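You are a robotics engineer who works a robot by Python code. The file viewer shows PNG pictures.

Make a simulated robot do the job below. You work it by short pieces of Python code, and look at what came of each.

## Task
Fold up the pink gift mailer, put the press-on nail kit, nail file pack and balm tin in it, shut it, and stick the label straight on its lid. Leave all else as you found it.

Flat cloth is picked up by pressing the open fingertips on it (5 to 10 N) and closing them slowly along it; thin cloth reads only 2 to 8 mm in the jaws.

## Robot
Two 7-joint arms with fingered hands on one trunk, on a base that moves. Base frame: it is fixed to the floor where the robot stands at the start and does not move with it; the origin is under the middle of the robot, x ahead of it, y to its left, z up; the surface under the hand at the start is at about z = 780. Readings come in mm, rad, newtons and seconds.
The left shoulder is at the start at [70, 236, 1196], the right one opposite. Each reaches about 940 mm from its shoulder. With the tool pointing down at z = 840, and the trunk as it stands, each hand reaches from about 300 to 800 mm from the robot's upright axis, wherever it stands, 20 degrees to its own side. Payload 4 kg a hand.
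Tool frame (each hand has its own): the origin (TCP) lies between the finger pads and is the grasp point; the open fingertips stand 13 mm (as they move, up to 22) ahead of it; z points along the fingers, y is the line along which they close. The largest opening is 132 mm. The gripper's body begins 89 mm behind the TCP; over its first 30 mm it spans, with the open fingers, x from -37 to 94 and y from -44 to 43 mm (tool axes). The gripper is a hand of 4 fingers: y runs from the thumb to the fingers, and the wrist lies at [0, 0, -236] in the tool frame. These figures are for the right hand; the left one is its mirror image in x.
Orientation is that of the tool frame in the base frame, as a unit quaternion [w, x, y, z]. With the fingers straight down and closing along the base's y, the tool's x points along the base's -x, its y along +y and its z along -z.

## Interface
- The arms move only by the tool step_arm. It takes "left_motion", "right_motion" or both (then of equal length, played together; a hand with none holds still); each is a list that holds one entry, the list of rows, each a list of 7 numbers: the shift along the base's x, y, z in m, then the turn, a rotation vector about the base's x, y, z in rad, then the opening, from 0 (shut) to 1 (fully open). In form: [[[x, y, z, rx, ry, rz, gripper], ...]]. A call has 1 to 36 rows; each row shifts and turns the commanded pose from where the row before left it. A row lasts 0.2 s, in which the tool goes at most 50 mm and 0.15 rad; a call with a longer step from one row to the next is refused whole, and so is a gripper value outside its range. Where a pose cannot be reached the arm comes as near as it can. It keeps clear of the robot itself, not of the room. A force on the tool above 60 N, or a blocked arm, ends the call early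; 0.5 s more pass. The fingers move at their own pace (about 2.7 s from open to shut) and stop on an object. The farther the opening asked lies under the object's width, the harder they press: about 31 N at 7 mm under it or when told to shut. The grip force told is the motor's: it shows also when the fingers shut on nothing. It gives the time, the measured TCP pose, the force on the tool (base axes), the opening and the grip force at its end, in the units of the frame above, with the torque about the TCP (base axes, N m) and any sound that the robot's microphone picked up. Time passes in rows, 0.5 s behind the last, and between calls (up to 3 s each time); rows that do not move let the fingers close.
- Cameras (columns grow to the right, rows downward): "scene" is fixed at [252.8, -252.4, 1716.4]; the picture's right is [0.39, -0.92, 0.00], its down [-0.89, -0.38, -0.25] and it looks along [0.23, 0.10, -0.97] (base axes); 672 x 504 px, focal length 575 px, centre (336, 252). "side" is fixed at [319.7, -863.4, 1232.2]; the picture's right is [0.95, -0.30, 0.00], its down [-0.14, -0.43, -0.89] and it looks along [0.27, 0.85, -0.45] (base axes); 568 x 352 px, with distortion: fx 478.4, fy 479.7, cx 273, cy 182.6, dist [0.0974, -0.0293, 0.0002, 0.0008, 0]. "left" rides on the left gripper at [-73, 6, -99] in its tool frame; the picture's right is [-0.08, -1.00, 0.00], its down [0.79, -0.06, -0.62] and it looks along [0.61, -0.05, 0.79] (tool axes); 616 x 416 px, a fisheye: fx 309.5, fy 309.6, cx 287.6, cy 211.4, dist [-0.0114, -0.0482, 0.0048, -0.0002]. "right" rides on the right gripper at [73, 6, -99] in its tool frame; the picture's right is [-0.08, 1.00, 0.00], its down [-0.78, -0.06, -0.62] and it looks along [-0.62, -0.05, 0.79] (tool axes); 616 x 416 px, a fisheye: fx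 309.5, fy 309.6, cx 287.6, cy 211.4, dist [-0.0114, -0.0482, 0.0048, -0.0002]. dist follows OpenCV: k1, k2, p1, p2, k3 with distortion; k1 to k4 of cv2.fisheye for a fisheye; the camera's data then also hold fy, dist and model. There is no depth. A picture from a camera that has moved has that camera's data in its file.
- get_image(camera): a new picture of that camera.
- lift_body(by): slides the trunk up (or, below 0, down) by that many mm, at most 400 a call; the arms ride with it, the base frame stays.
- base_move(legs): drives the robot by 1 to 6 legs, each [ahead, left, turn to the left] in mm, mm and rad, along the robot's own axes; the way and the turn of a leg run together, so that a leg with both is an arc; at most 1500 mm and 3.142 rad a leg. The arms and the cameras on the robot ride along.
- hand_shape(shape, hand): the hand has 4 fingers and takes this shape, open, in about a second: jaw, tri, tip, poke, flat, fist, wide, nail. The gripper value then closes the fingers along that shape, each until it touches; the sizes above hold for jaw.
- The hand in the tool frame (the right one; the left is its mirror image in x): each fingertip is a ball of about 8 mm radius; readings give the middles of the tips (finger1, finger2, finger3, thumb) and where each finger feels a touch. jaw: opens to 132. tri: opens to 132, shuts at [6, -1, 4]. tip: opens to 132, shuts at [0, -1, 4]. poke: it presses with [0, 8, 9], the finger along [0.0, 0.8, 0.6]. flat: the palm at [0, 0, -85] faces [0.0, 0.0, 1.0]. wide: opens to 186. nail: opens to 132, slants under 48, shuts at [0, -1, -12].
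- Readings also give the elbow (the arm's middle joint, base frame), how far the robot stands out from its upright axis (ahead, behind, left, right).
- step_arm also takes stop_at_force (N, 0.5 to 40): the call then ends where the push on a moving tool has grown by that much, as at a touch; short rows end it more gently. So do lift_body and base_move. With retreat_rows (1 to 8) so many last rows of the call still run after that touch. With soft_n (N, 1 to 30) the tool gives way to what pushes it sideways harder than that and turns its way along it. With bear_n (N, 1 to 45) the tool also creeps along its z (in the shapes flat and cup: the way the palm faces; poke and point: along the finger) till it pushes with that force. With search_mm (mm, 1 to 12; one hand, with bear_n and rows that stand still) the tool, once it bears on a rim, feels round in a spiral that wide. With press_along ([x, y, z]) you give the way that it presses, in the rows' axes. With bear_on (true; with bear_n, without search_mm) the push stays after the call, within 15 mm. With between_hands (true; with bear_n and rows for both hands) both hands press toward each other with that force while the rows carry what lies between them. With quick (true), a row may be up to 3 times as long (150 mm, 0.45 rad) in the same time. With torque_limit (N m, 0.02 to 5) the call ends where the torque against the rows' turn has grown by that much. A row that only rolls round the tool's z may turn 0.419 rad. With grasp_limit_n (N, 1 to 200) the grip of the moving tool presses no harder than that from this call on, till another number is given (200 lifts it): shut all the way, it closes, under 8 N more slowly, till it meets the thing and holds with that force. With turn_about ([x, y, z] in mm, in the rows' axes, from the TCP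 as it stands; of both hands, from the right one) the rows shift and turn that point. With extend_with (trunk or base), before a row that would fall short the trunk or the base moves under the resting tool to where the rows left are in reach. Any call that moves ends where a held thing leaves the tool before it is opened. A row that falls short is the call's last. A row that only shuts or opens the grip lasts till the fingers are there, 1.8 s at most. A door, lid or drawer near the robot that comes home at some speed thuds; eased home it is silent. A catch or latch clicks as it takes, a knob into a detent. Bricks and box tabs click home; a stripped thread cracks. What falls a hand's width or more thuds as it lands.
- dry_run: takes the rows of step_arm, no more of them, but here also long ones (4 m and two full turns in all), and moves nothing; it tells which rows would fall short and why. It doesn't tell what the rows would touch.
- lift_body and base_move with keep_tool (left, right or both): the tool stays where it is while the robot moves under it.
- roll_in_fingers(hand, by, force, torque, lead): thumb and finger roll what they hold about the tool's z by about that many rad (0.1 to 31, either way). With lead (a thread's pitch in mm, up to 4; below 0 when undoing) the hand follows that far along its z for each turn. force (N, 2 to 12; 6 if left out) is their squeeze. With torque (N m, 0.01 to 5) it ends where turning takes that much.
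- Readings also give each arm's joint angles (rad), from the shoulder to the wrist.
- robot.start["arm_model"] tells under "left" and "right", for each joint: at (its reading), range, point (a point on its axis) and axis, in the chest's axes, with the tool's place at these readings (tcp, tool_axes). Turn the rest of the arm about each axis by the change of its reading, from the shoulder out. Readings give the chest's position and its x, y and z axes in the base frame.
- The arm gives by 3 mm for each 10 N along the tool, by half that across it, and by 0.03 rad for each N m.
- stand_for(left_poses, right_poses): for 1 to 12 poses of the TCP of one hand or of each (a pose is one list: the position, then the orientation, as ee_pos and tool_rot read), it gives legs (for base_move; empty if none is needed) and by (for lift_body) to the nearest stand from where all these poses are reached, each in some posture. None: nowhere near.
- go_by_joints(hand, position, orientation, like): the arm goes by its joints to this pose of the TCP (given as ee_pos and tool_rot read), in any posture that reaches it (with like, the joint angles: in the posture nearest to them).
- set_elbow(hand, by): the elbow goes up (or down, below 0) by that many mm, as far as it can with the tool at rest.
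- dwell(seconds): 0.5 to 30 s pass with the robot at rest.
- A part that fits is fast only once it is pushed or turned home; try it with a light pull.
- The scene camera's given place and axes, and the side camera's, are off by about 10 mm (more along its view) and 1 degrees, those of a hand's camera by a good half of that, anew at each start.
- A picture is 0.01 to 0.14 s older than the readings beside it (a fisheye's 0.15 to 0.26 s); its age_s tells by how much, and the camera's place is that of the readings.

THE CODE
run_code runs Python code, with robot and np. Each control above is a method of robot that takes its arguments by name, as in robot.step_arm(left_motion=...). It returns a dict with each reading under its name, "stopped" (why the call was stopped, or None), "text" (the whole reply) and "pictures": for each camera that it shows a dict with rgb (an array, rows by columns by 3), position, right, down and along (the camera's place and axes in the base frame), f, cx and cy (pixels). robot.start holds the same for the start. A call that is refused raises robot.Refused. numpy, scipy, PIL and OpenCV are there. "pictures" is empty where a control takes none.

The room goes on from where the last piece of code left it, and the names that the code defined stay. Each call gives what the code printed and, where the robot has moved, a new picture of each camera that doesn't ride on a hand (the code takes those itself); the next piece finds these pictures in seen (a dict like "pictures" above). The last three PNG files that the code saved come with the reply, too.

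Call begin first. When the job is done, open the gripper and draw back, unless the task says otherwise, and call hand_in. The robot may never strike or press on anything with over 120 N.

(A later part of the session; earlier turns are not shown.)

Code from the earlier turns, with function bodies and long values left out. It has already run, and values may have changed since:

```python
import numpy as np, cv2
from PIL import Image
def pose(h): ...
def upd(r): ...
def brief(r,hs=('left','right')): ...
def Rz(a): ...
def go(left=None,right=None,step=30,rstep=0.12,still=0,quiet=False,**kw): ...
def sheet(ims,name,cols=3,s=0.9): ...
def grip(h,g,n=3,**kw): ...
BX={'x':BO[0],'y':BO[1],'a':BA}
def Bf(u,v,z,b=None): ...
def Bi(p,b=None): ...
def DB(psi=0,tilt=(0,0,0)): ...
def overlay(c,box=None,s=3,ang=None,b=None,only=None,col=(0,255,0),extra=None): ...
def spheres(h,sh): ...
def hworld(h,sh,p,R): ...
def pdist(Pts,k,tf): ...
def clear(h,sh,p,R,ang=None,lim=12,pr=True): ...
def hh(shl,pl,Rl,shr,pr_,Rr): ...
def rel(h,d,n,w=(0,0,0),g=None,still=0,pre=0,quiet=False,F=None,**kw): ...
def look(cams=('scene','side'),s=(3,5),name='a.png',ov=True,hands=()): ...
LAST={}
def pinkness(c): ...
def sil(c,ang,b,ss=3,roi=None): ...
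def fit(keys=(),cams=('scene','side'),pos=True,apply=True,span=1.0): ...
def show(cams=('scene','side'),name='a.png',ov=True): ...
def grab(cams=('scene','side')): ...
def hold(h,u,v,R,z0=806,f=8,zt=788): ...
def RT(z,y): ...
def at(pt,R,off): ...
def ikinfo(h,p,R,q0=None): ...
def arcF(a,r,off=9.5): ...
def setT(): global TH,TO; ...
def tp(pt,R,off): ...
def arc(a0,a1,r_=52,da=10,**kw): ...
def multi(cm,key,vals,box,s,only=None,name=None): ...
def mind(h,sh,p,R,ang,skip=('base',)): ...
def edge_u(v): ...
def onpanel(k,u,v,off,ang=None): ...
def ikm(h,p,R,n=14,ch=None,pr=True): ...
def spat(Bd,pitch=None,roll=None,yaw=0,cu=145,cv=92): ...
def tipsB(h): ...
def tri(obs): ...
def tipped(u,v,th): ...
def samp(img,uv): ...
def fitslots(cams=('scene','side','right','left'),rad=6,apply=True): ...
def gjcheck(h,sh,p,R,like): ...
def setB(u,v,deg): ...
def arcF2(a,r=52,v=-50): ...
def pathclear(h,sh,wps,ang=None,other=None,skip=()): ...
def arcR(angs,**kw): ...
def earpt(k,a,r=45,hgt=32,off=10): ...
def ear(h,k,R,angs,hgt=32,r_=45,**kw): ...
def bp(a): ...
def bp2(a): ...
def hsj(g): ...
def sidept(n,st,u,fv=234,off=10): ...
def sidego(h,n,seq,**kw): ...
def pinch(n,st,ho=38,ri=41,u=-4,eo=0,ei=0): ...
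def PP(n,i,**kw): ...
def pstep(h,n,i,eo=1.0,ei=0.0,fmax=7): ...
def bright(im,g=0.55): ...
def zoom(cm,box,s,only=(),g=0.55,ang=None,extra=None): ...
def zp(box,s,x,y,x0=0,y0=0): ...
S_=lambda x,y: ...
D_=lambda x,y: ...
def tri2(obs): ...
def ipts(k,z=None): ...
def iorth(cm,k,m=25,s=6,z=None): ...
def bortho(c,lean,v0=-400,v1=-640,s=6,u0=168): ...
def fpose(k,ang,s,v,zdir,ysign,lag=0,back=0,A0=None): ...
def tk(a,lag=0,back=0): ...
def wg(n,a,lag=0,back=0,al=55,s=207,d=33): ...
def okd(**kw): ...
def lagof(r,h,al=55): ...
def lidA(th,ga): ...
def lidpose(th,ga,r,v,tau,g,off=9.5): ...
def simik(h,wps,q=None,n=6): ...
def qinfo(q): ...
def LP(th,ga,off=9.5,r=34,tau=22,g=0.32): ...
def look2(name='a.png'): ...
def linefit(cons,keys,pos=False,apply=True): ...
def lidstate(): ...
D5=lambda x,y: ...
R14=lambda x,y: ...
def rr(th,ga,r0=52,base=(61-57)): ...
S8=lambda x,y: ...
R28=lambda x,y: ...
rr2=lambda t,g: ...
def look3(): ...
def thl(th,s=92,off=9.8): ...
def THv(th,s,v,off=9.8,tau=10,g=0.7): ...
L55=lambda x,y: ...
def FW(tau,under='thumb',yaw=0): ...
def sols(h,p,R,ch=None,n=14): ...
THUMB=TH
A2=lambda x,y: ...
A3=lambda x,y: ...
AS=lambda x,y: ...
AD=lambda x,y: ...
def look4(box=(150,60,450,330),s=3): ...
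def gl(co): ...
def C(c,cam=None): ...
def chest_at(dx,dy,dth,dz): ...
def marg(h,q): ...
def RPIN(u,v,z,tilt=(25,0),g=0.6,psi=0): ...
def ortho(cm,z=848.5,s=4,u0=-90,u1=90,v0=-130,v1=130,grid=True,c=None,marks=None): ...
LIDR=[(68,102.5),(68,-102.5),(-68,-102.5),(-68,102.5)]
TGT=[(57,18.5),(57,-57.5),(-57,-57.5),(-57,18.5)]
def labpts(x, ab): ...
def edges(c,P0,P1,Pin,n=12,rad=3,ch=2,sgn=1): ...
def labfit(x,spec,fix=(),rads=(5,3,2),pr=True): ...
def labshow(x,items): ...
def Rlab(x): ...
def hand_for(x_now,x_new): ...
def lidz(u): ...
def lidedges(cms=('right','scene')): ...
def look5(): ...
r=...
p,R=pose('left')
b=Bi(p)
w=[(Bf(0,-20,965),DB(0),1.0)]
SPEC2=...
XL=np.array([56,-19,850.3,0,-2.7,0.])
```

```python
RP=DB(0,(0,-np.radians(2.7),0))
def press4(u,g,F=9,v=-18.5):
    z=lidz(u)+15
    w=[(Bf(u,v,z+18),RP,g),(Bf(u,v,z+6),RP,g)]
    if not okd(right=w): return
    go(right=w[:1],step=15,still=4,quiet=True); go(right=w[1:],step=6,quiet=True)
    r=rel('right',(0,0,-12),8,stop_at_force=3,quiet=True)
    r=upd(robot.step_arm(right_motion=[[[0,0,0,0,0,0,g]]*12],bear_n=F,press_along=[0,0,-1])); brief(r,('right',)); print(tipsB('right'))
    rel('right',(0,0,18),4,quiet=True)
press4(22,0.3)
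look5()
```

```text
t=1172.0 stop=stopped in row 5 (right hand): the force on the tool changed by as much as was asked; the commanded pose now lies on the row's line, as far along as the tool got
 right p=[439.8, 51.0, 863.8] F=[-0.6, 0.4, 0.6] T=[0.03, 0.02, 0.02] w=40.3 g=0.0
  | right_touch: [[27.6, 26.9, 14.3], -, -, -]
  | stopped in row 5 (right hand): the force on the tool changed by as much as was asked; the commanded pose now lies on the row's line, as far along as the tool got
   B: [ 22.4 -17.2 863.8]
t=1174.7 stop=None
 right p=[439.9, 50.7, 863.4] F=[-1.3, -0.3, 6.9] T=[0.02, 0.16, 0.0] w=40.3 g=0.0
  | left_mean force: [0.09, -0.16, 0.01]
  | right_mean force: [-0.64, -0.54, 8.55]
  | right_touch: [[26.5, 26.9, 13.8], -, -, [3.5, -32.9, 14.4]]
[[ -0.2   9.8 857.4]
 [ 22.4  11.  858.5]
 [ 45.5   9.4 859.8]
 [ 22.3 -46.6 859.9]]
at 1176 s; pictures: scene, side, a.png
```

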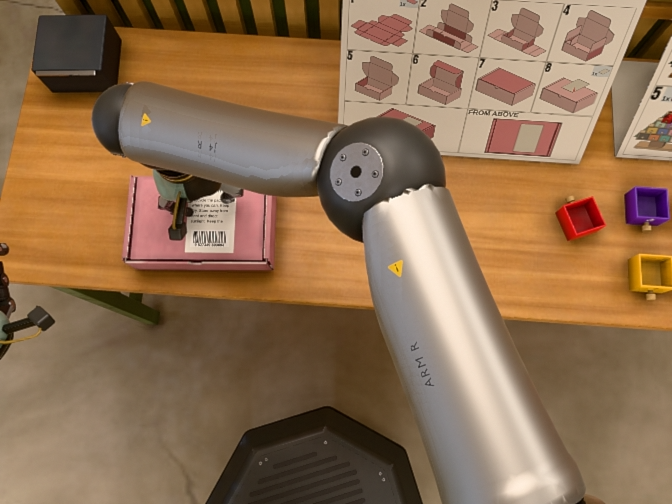

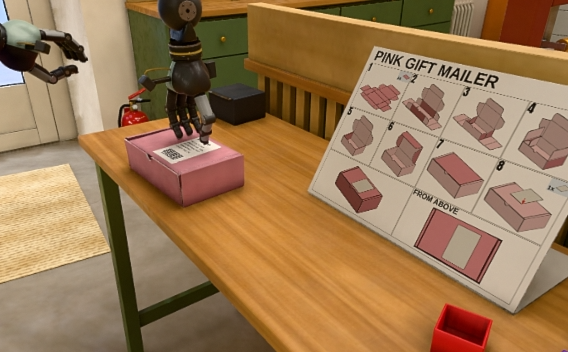

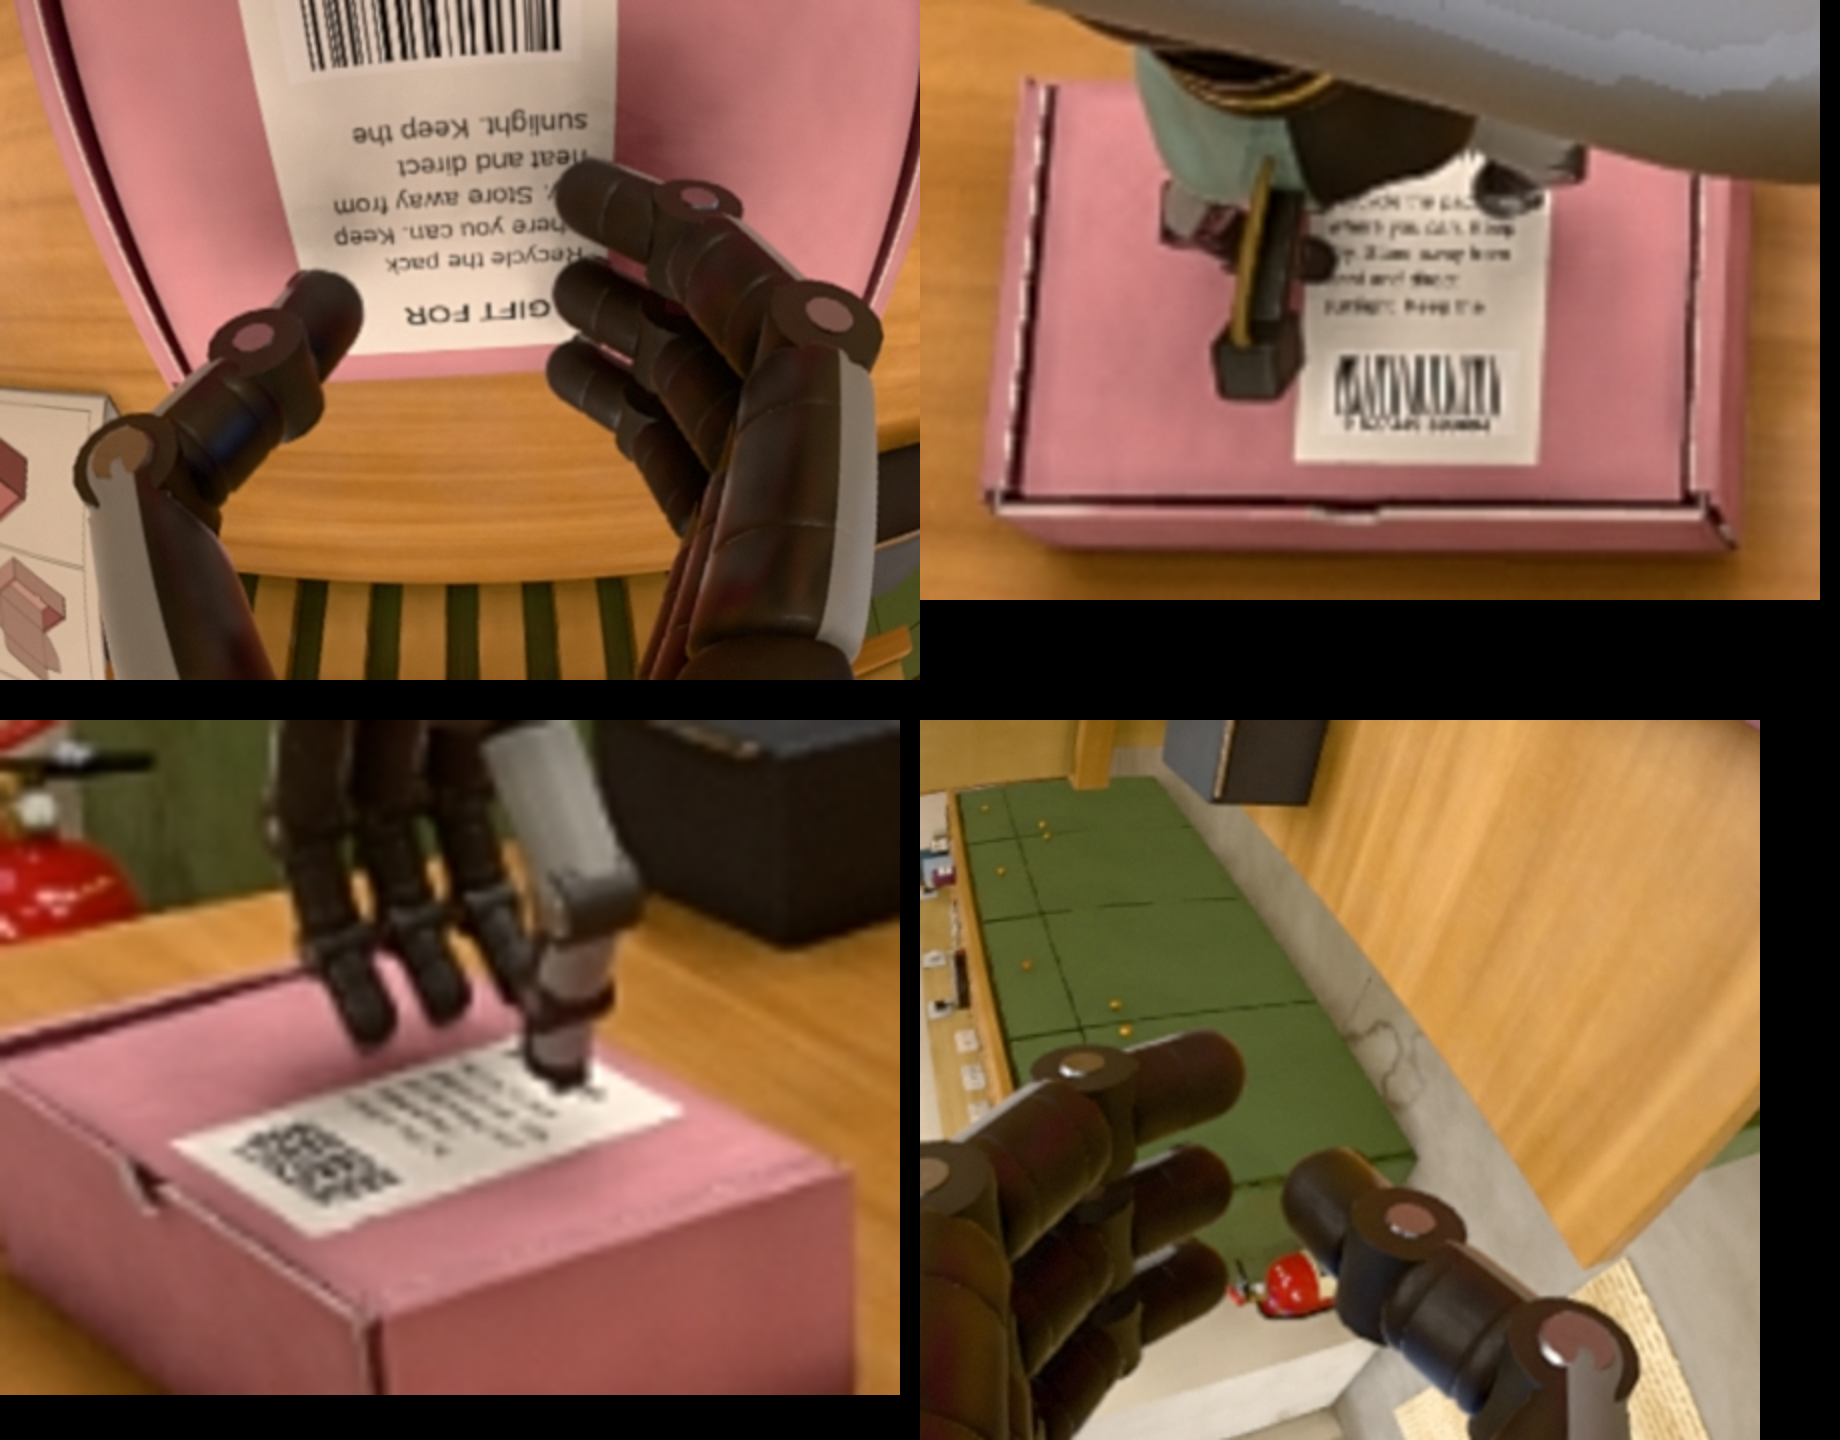

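```python
def pressT(u,v,F=8):
    z=lidz(u)+12
    w=[RPIN(u,v,z+14,(15,3),0.5),RPIN(u,v,z+4,(15,3),0.5)]
    if not okd(right=w): return
    go(right=w[:1],step=12,still=1,quiet=True); go(right=w[1:],step=5,quiet=True)
    r=upd(robot.step_arm(right_motion=[[[0,0,-0.0015,0,0,0,0.5]]*7],stop_at_force=3))
    r=upd(robot.step_arm(right_motion=[[[0,0,0,0,0,0,0.5]]*9],bear_n=F,press_along=[0,0,-1]))
    ex=[l for l in r['text'].split('\n') if l.startswith('heard')]
    print((u,v),tipsB('right')[3],r['right_mean force'],r['stopped'],ex)
    rel('right',(0,0,14),3,quiet=True)
rel('right',(0,0,15),3,quiet=True); grip('right',0.5,n=3)
for u,v in [(-2,-19),(-44,-19),(-44,8),(-2,8),(42,8),(42,-19),(42,-44),(-2,-44),(-44,-44)]: pressT(u,v)
look5()
```

```text
(-2, -19) [ -3.3 -18.5 860.3] [0.3, -1.29, 7.23] None []
(-44, -19) [-42.1 -17.7 858.5] [0.55, -0.17, 6.93] None []
(-44, 8) [-44.3   8.4 858.4] [0.16, -1.07, 7.06] None []
(-2, 8) [ -1.9  10.4 860.5] [0.18, -0.97, 7.57] None []
(42, 8) [ 43.1  10.2 862.3] [0.57, -0.68, 7.21] None []
(42, -19) [ 41.8 -19.4 862.4] [-0.01, -0.68, 7.28] None []
(42, -44) [ 41.8 -40.7 861.2] [-0.61, -0.85, 7.71] None []
(-2, -44) [ -4.9 -43.3 860.3] [-0.33, -0.63, 6.99] None []
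(-44, -44) [-43.6 -44.3 858.2] [0.46, -1.14, 7.89] None []
at 1238 s; pictures: scene, side, a.png
```

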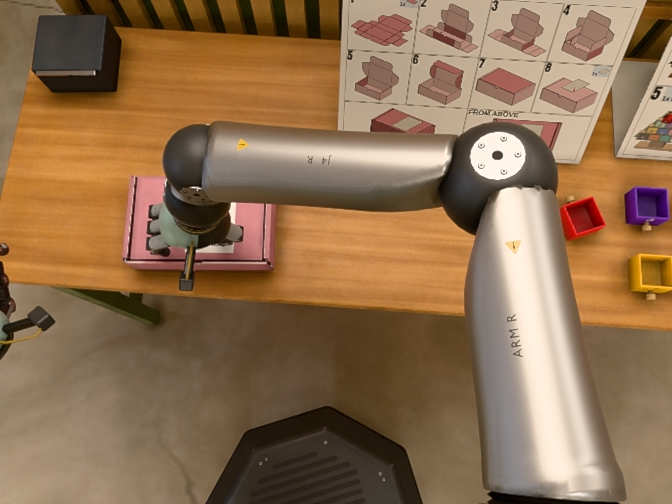

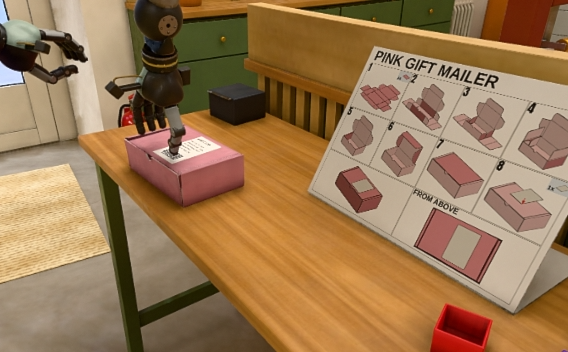

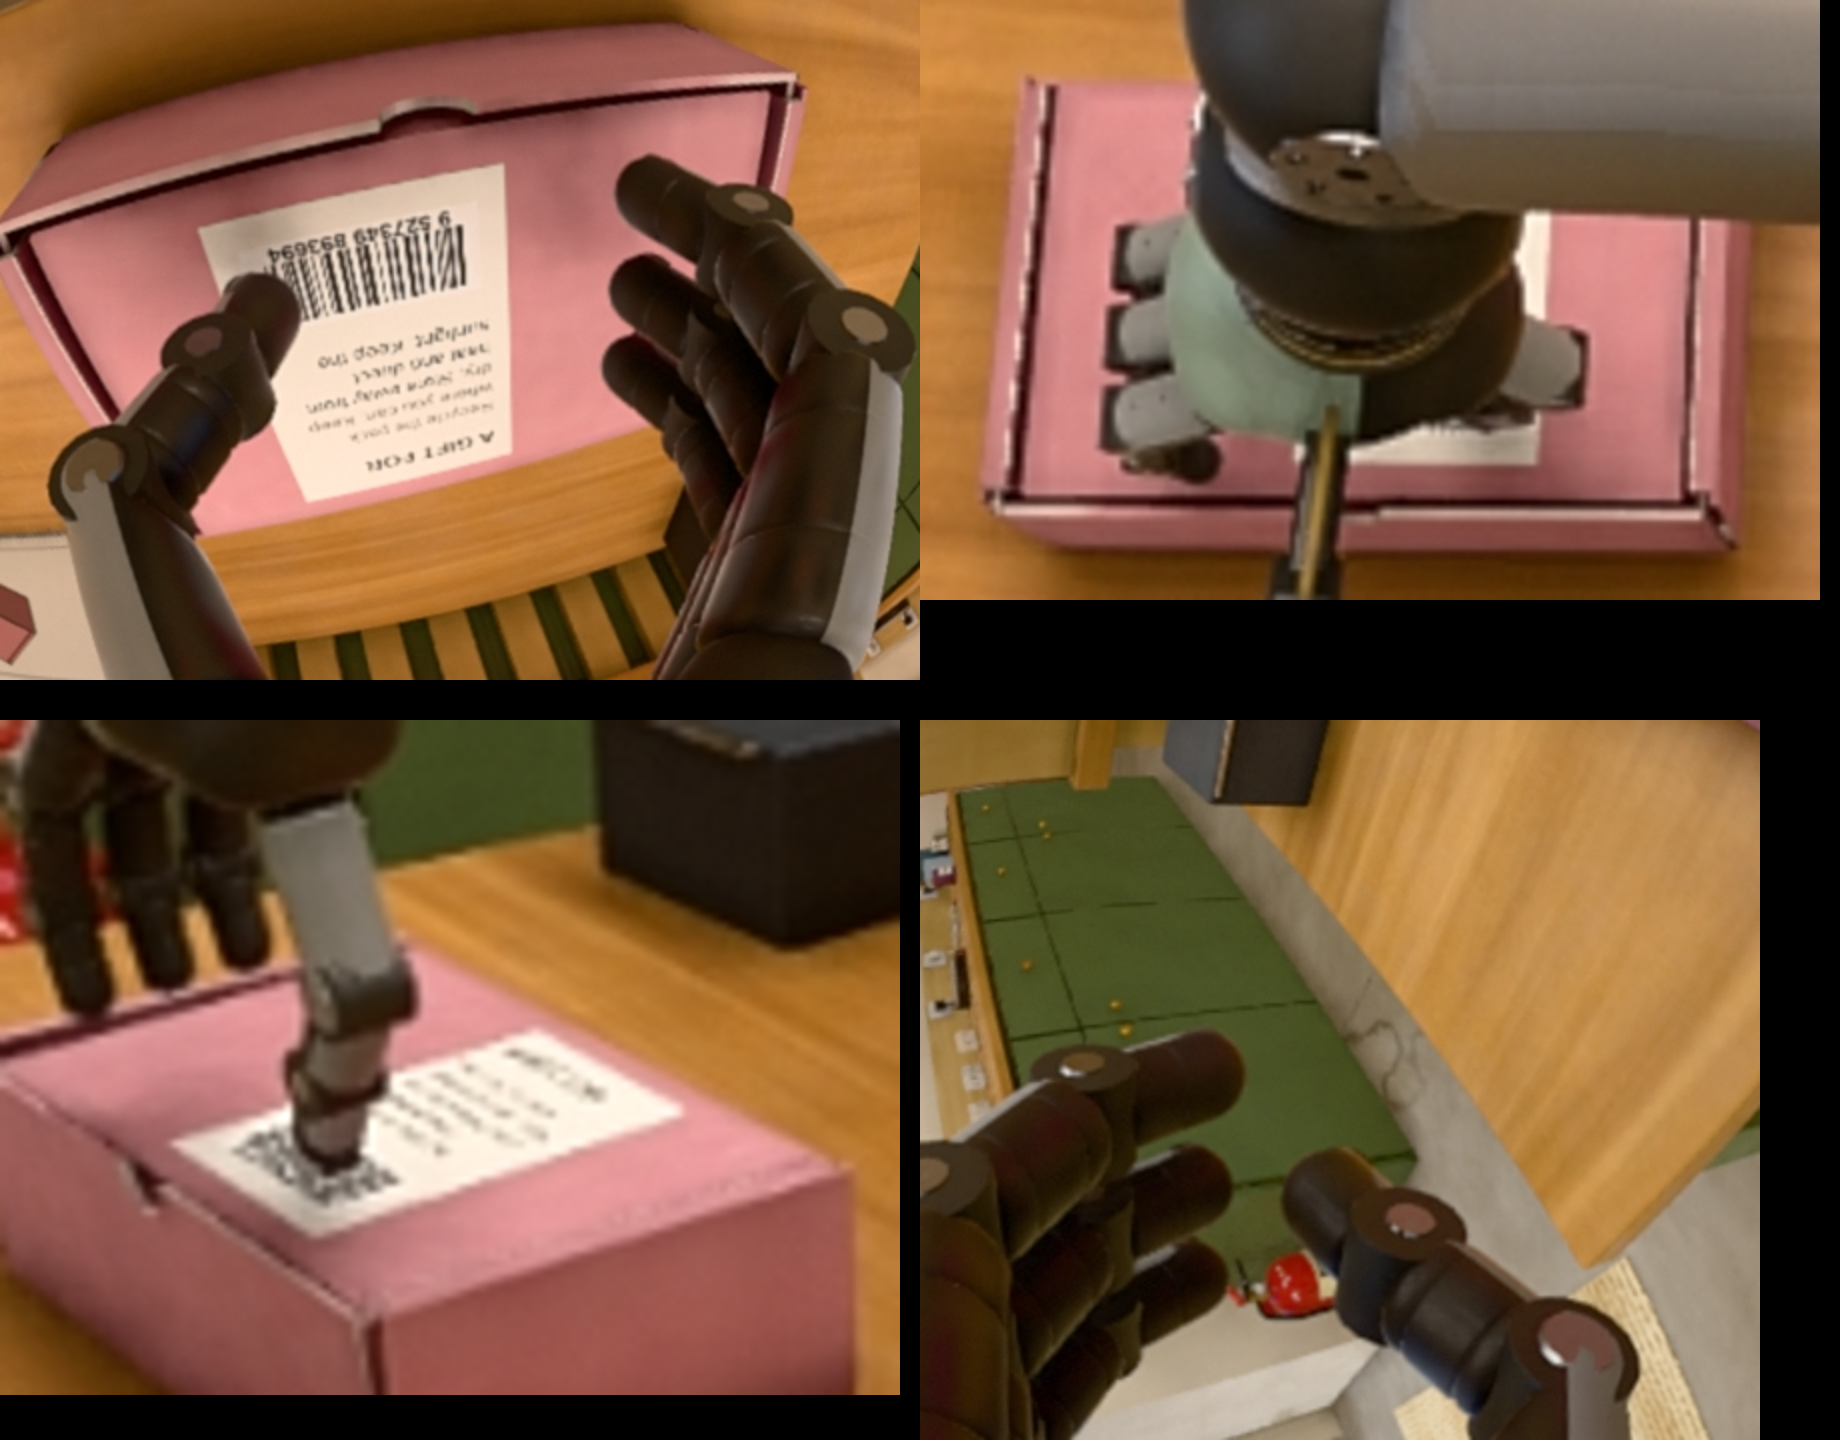

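```python
u,v=-10,-19; z=lidz(u)+12
go(right=[RPIN(u,v,z+14,(10,3),0.8),RPIN(u,v,z+4,(10,3),0.8)],step=5,still=3,quiet=True)
grab(('scene','side')); before={k:LAST[k]['rgb'].copy() for k in ('scene','side')}
r=upd(robot.step_arm(right_motion=[[[0,0,-0.0015,0,0,0,0.8]]*7],stop_at_force=3))
r=upd(robot.step_arm(right_motion=[[[0,0,0,0,0,0,0.8]]*6],bear_n=3,press_along=[0,0,-1])); brief(r,('right',)); print(tipsB('right')[3])
d=Rz(BX['a']).apply([0.0007,0,0])
for i in range(2):
    r=upd(robot.step_arm(right_motion=[[[*map(float,d),0,0,0,0.8]]*5+[[0,0,0,0,0,0,0.8]]*2],bear_n=3,press_along=[0,0,-1])); print(Rz(-BX['a']).apply(r['right_mean force']),r['right_touch'],tipsB('right')[3])
rel('right',(0,0,25),5,quiet=True)
w=[(Bf(0,-20,965),DB(0),1.0)]
if okd(right=w): go(right=w,step=15,rstep=0.06,still=3,quiet=True)
grab(('scene','side','right'))
for cm in ('right','scene'):
    print(cm,end=' '); labfit(XL,[s_ for s_ in SPEC2 if s_[0]==cm],fix=(2,4,5),rads=(8,5,3,2))
sheet([ortho('right',s=6,marks=[(LIDR,(0,255,0)),(TGT,(0,0,255))])],'a.png',cols=1,s=1)
```

```text
t=1244.3 stop=None
 right p=[388.0, 91.8, 874.1] F=[0.0, -0.7, 3.3] T=[-0.23, -0.08, -0.01] w=106.3 g=0.0
  | left_mean force: [0.0, -0.1, -0.03]
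  | right_mean force: [-0.17, -0.06, 2.65]
  | right_touch: [-, -, -, [6.5, -69.4, 13.4]]
[ -9.7 -20.8 860.5]
[-1.13192387 -0.09616837  3.41      ] [None, None, None, [5.6, -68.9, 12.4]] [ -6.7 -20.5 861. ]
[-1.5050227   0.28461669  3.21      ] [None, None, None, [6.1, -68.7, 13.1]] [ -5.1 -18.9 859.8]
right label far edge u,v,z, yaw, slope, roll [ 55.09 -18.52 850.3   -0.26  -2.7    0.  ]
   [('right', 12, -0.2, 0.2), ('right', 12, 0.2, 0.1), ('right', 12, -0.4, 0.1), ('right', 12, 0.4, 0.1)]
scene label far edge u,v,z, yaw, slope, roll [ 55.   -19.84 850.3   -0.54  -2.7    0.  ]
   [('scene', 8, -0.0, 1.0), ('scene', 12, 0.0, 0.2), ('scene', 12, -0.2, 0.2), ('scene', 10, 0.3, 0.2)]
at 1251 s; pictures: scene, side, a.png
```

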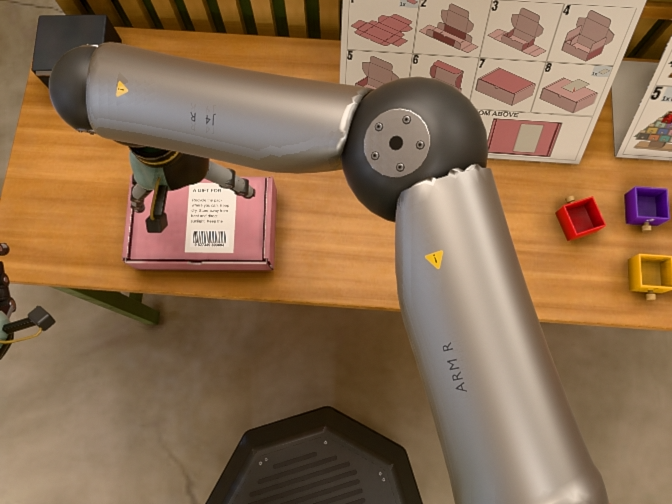

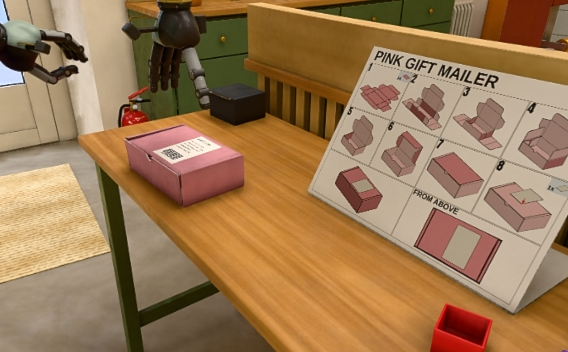

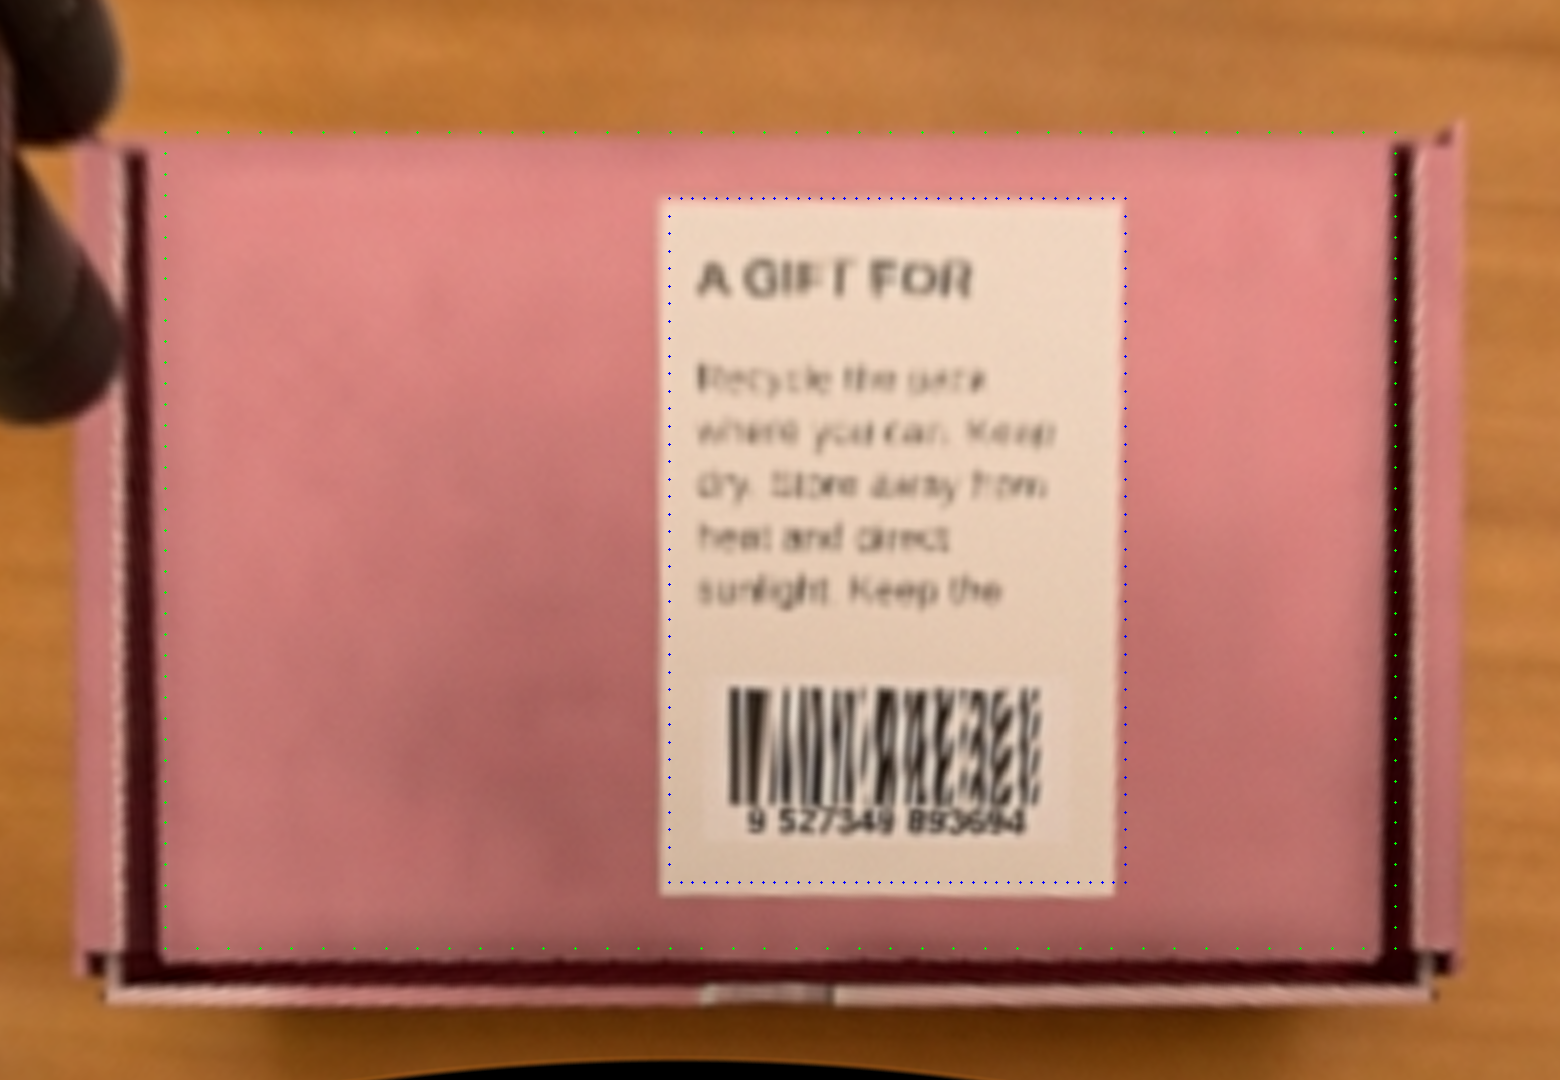

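```python
u,v=-35,-19; z=lidz(u)+10
w=[THUMB(u,z+60,10,0.8,v),THUMB(u,z+14,10,0.8,v),THUMB(u,z+4,10,0.8,v)]
print(clear('right',hsj(0.8),w[-1][0],w[-1][1],lim=25,pr=False), hh(hsj(0.06),*pose('left'),'jaw1',w[0][0],w[0][1]))
if okd(right=w):
    go(right=w[:1],step=20,quiet=True); go(right=w[1:],step=8,still=2,quiet=True)
    r=upd(robot.step_arm(right_motion=[[[0,0,-0.0015,0,0,0,0.8]]*7],stop_at_force=3))
    r=upd(robot.step_arm(right_motion=[[[0,0,0,0,0,0,0.8]]*6],bear_n=2.5,press_along=[0,0,-1])); brief(r,('right',)); print(tipsB('right')[3])
    d=Rz(BX['a']).apply([0.0007,0,0])
    for i in range(2):
        r=upd(robot.step_arm(right_motion=[[[*map(float,d),0,0,0,0.8]]*5+[[0,0,0,0,0,0,0.8]]*2],bear_n=2.5,press_along=[0,0,-1])); print(Rz(-BX['a']).apply(r['right_mean force']),r['right_touch'],tipsB('right')[3])
    rel('right',(0,0,70),8,quiet=True)
    w=[(Bf(0,-20,965),DB(0),1.0)]
    if okd(right=w): go(right=w,step=15,rstep=0.1,still=3,quiet=True)
grab(('scene','side','right'))
for cm in ('right','scene'):
    print(cm,end=' '); labfit(XL,[s_ for s_ in SPEC2 if s_[0]==cm],fix=(2,4,5),rads=(10,5,3,2))
sheet([ortho('right',s=6,marks=[(LIDR,(0,255,0)),(TGT,(0,0,255))])],'a.png',cols=1,s=1)
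```

```text
{'lid': (3.6, 'th.3'), 'tuck': (23.5, 'th.3')} (80.1, 'cam', 'pod')
t=1259.4 stop=None
 right p=[327.7, 3.6, 848.8] F=[-0.1, 0.6, 3.4] T=[0.07, -0.15, 0.0] w=106.1 g=0.0
  | left_mean force: [0.22, 0.01, 0.28]
  | right_mean force: [-0.06, 0.22, 2.15]
  | right_touch: [-, -, -, [0.5, -64.4, 11.8]]
[-36.6 -18.9 855.9]
[-1.17216891 -0.03633245  2.31      ] [None, None, None, [-0.1, -63.3, 12.3]] [-33.4 -18.7 855.7]
[-0.83874873 -0.11958498  2.25      ] [None, None, None, [0.0, -64.3, 11.7]] [-28.7 -16.5 856.9]
right label far edge u,v,z, yaw, slope, roll [ 53.95 -19.91 850.3   -0.36  -2.7    0.  ]
   [('right', 12, 0.1, 0.2), ('right', 12, -0.1, 0.1), ('right', 12, -0.2, 0.1), ('right', 12, 0.2, 0.1)]
scene label far edge u,v,z, yaw, slope, roll [ 55.12 -19.78 850.3   -0.52  -2.7    0.  ]
   [('scene', 5, -0.4, 0.5), ('scene', 12, 0.1, 0.2), ('scene', 12, -0.2, 0.2), ('scene', 10, 0.3, 0.2)]
at 1269 s; pictures: scene, side, a.png
```

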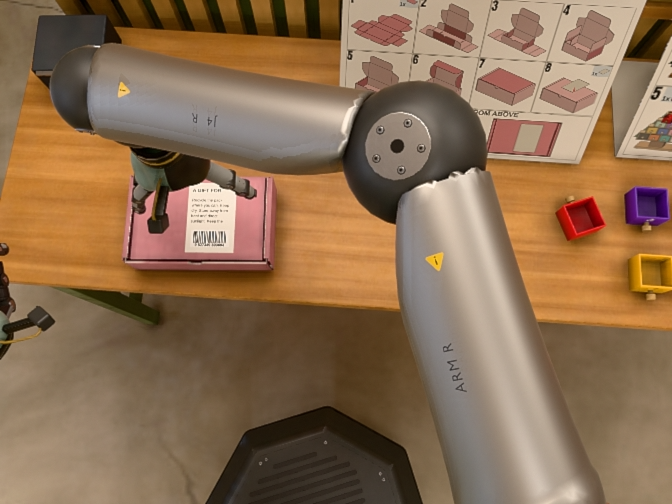

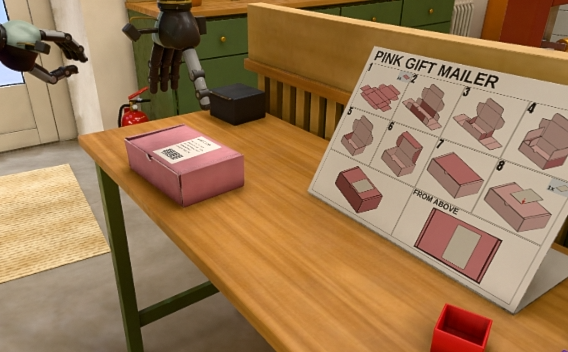

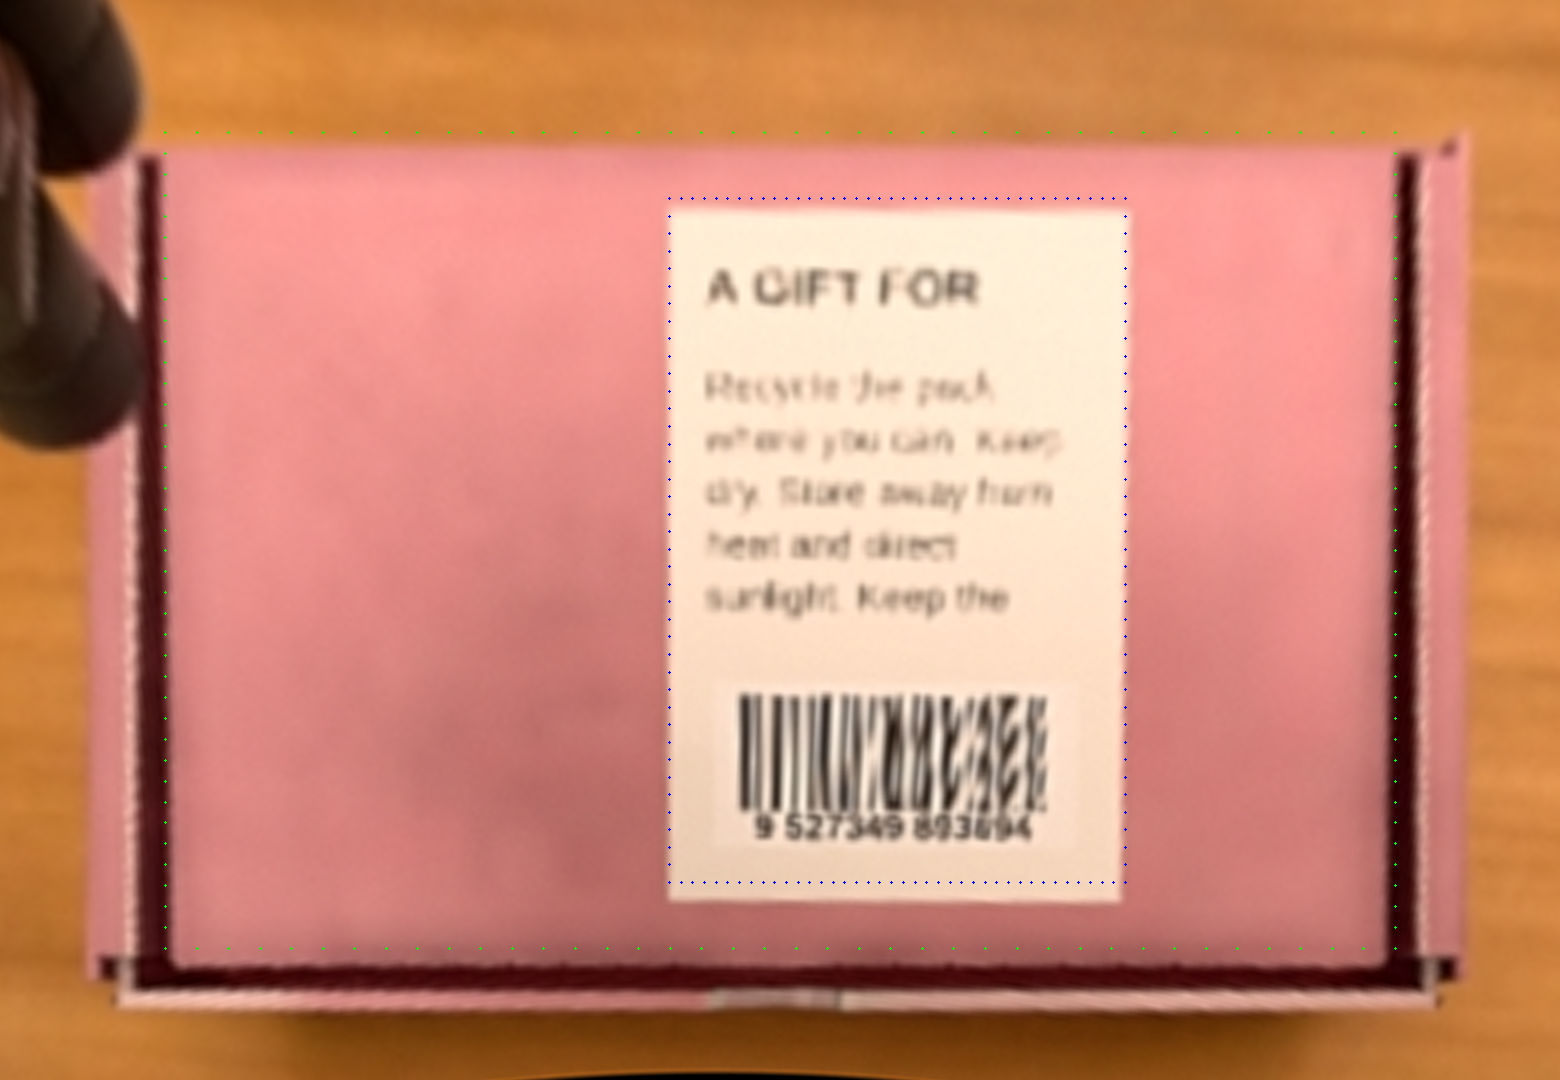

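```python
go(right=[RPIN(-2,-19,900,(15,3),0.5)],step=15,still=4,quiet=True)
for u,v in [(-2,-19),(25,-19),(-28,-19)]: pressT(u,v,F=13)
rel('right',(0,0,90),6,quiet=True)
w=[(Bf(-120,-200,1010),DB(0.3),1.0),(Bf(-260,-380,1010),DB(0.35),1.0)]
if okd(right=w): go(right=w,step=30,still=2)
p,R=pose('left'); b=Bi(p)
w=[(Bf(-170,260,1010),FW(30,'thumb',20),1.0)]
if okd(left=w): go(left=w,step=15,still=12)
brief(upd(robot.dwell(seconds=20)))
grab(('scene','side'))
s0=robot.start['pictures']
print(list(s0))
sheet([np.asarray(Image.fromarray(s0['scene']['rgb']).resize((940,705),Image.BICUBIC)),zoom('scene',None,1.4,g=1),np.asarray(Image.fromarray(s0['side']['rgb']).resize((937,580),Image.BICUBIC)),zoom('side',None,1.65,g=1)],'a.png',cols=2,s=1)
```

```text
(-2, -19) [ -2.8 -17.8 859.6] [0.52, -1.28, 11.95] None []
(25, -19) [ 23.7 -18.1 861.9] [0.32, -1.46, 12.13] None []
(-28, -19) [-27.6 -16.9 859.8] [0.01, -1.4, 11.99] None []
right hand would fall short: row 8, 9, 10 (row 8: joint 4, 5 at its end (1 is at the shoulder); short by 27.0 mm and 0.0 rad; the last pose is in reach with the trunk moved by -250.0 mm; with extend_with the robot looks for a place from which the rows are in reach)
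right fingertips at the last pose, as now bent (base frame): [[273.0, -379.0, 1004.0], [290.0, -363.0, 1004.0], [306.0, -347.0, 1004.0
t=1296.5 stop=None
 left p=[155.9, 231.5, 1009.5] F=[0.4, -0.7, -0.2] T=[0.01, 0.0, -0.02] w=132.0 g=0.2
  | left_mean force: [-0.04, -0.07, 0.07]
  | right_mean force: [0.04, 0.09, 0.07]
t=1316.5 stop=None
 left p=[156.9, 232.9, 1010.6] F=[-0.6, -0.1, 0.4] T=[0.02, 0.0, -0.01] w=132.0 g=0.1
 right p=[378.6, 68.8, 971.3] F=[-0.1, -0.4, 0.8] T=[-0.03, -0.01, -0.03] w=66.1 g=0.1
  | left_mean force: [-0.05, -0.08, 0.02]
  | right_mean force: [-0.02, -0.03, -0.03]
['scene', 'right', 'left', 'side']
at 1317 s; pictures: scene, side, a.png
```

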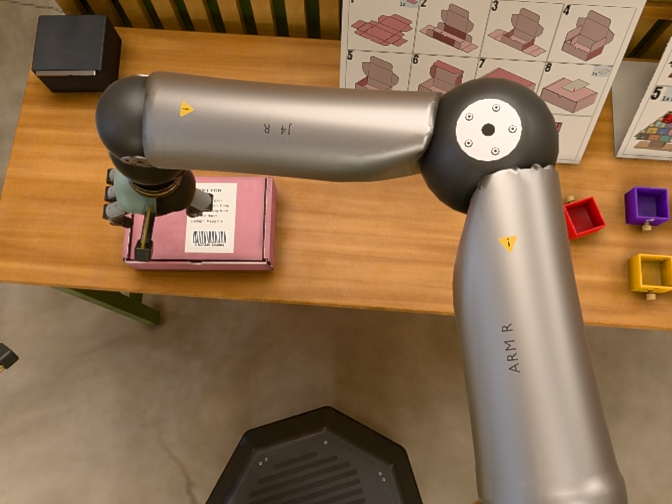

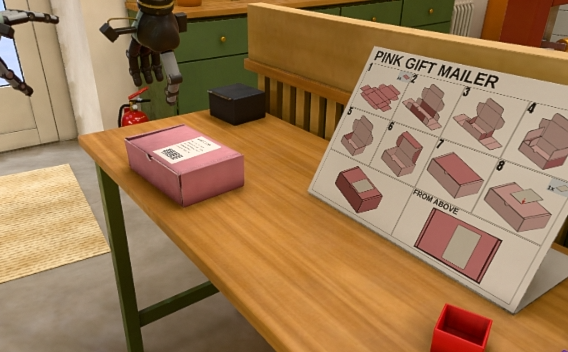

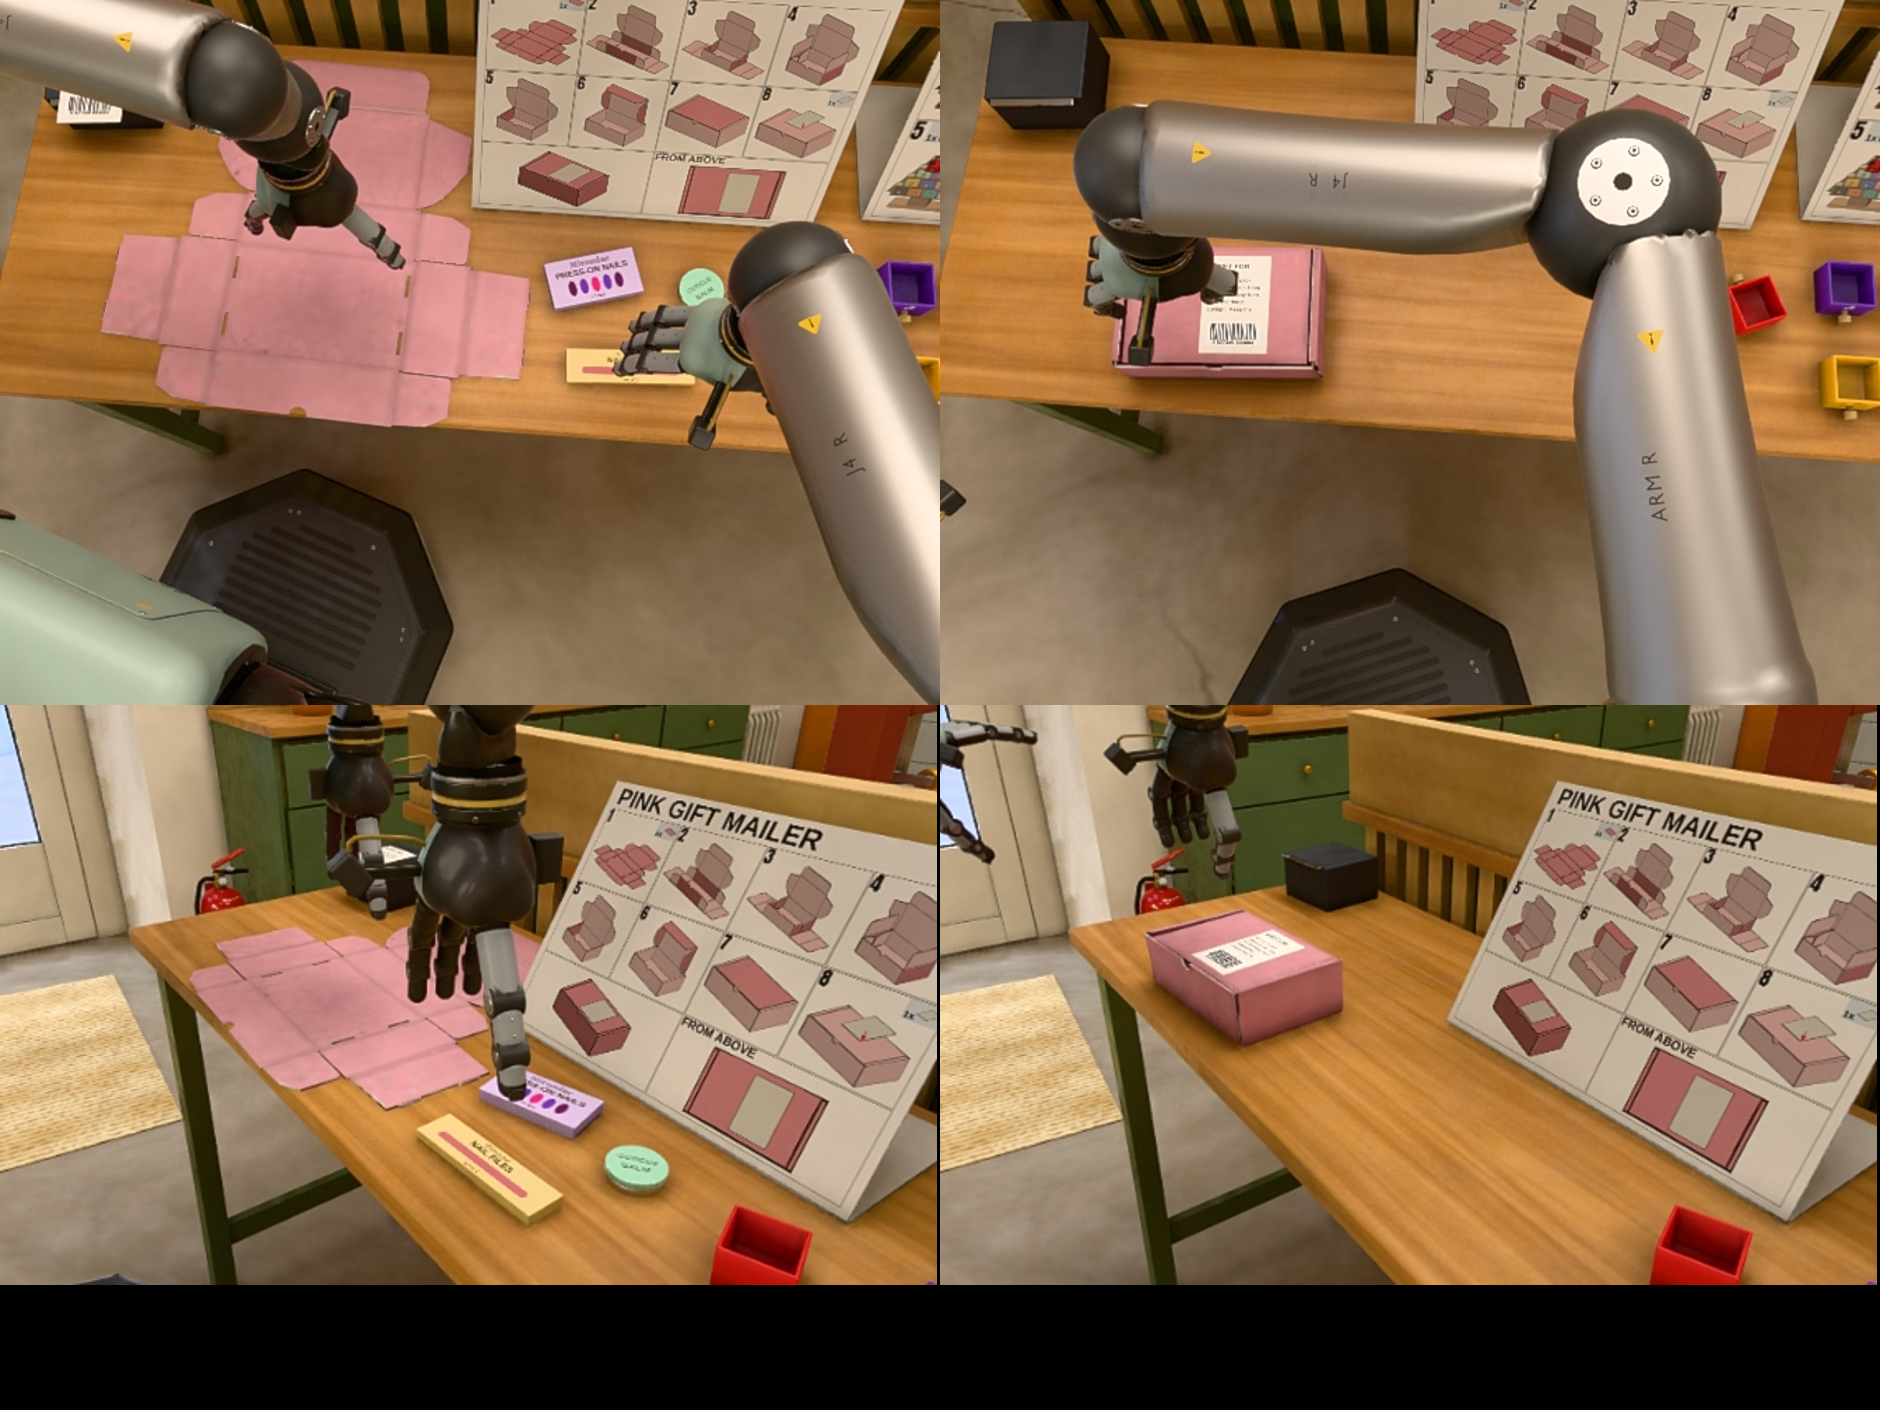

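```python
w=[(Bf(-90,-200,1020),DB(0.3),1.0),(Bf(-150,-380,1040),DB(0.35),1.0)]
if okd(right=w): go(right=w,step=30,still=6)
brief(upd(robot.dwell(seconds=5)))
grab(('scene','side'))
print('scene',end=' '); labfit(XL,[s_ for s_ in SPEC2 if s_[0]=='scene'],fix=(2,4,5),rads=(5,3,2)); lidedges(('scene',))
sheet([zoom('scene',(110,160,290,285),5,g=1),zoom('side',(112,110,255,212),6.3,g=1)],'a.png',cols=2,s=1)
```

```text
t=1320.8 stop=None
 right p=[419.9, -352.2, 1040.6] F=[-0.3, 0.3, -0.3] T=[-0.01, -0.01, 0.02] w=132.1 g=0.0
  | left_mean force: [0.04, -0.13, -0.08]
  | right_mean force: [0.22, -0.3, -0.14]
t=1325.8 stop=None
 left p=[156.9, 232.0, 1010.0] F=[0.7, -0.3, -0.1] T=[0.01, 0.01, -0.02] w=132.0 g=0.0
 right p=[419.9, -352.2, 1040.6] F=[0.1, 0.7, 0.2] T=[-0.05, -0.02, 0.0] w=132.1 g=0.0
  | left_mean force: [0.04, 0.03, 0.02]
  | right_mean force: [0.01, -0.02, -0.06]
scene label far edge u,v,z, yaw, slope, roll [ 55.06 -19.66 850.3   -0.37  -2.7    0.  ]
   [('scene', 12, -0.3, 0.2), ('scene', 12, 0.3, 0.1), ('scene', 12, -0.4, 0.2), ('scene', 12, 0.4, 0.2)]
scene (offset, yaw, n) {'back': (66.1, -0.18, 30), 'front': (-69.7, -0.25, 30), 'L': (103.8, -0.48, 30), 'R': (-102.4, -0.35, 30)}
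at 1326 s; pictures: scene, side, a.png
```

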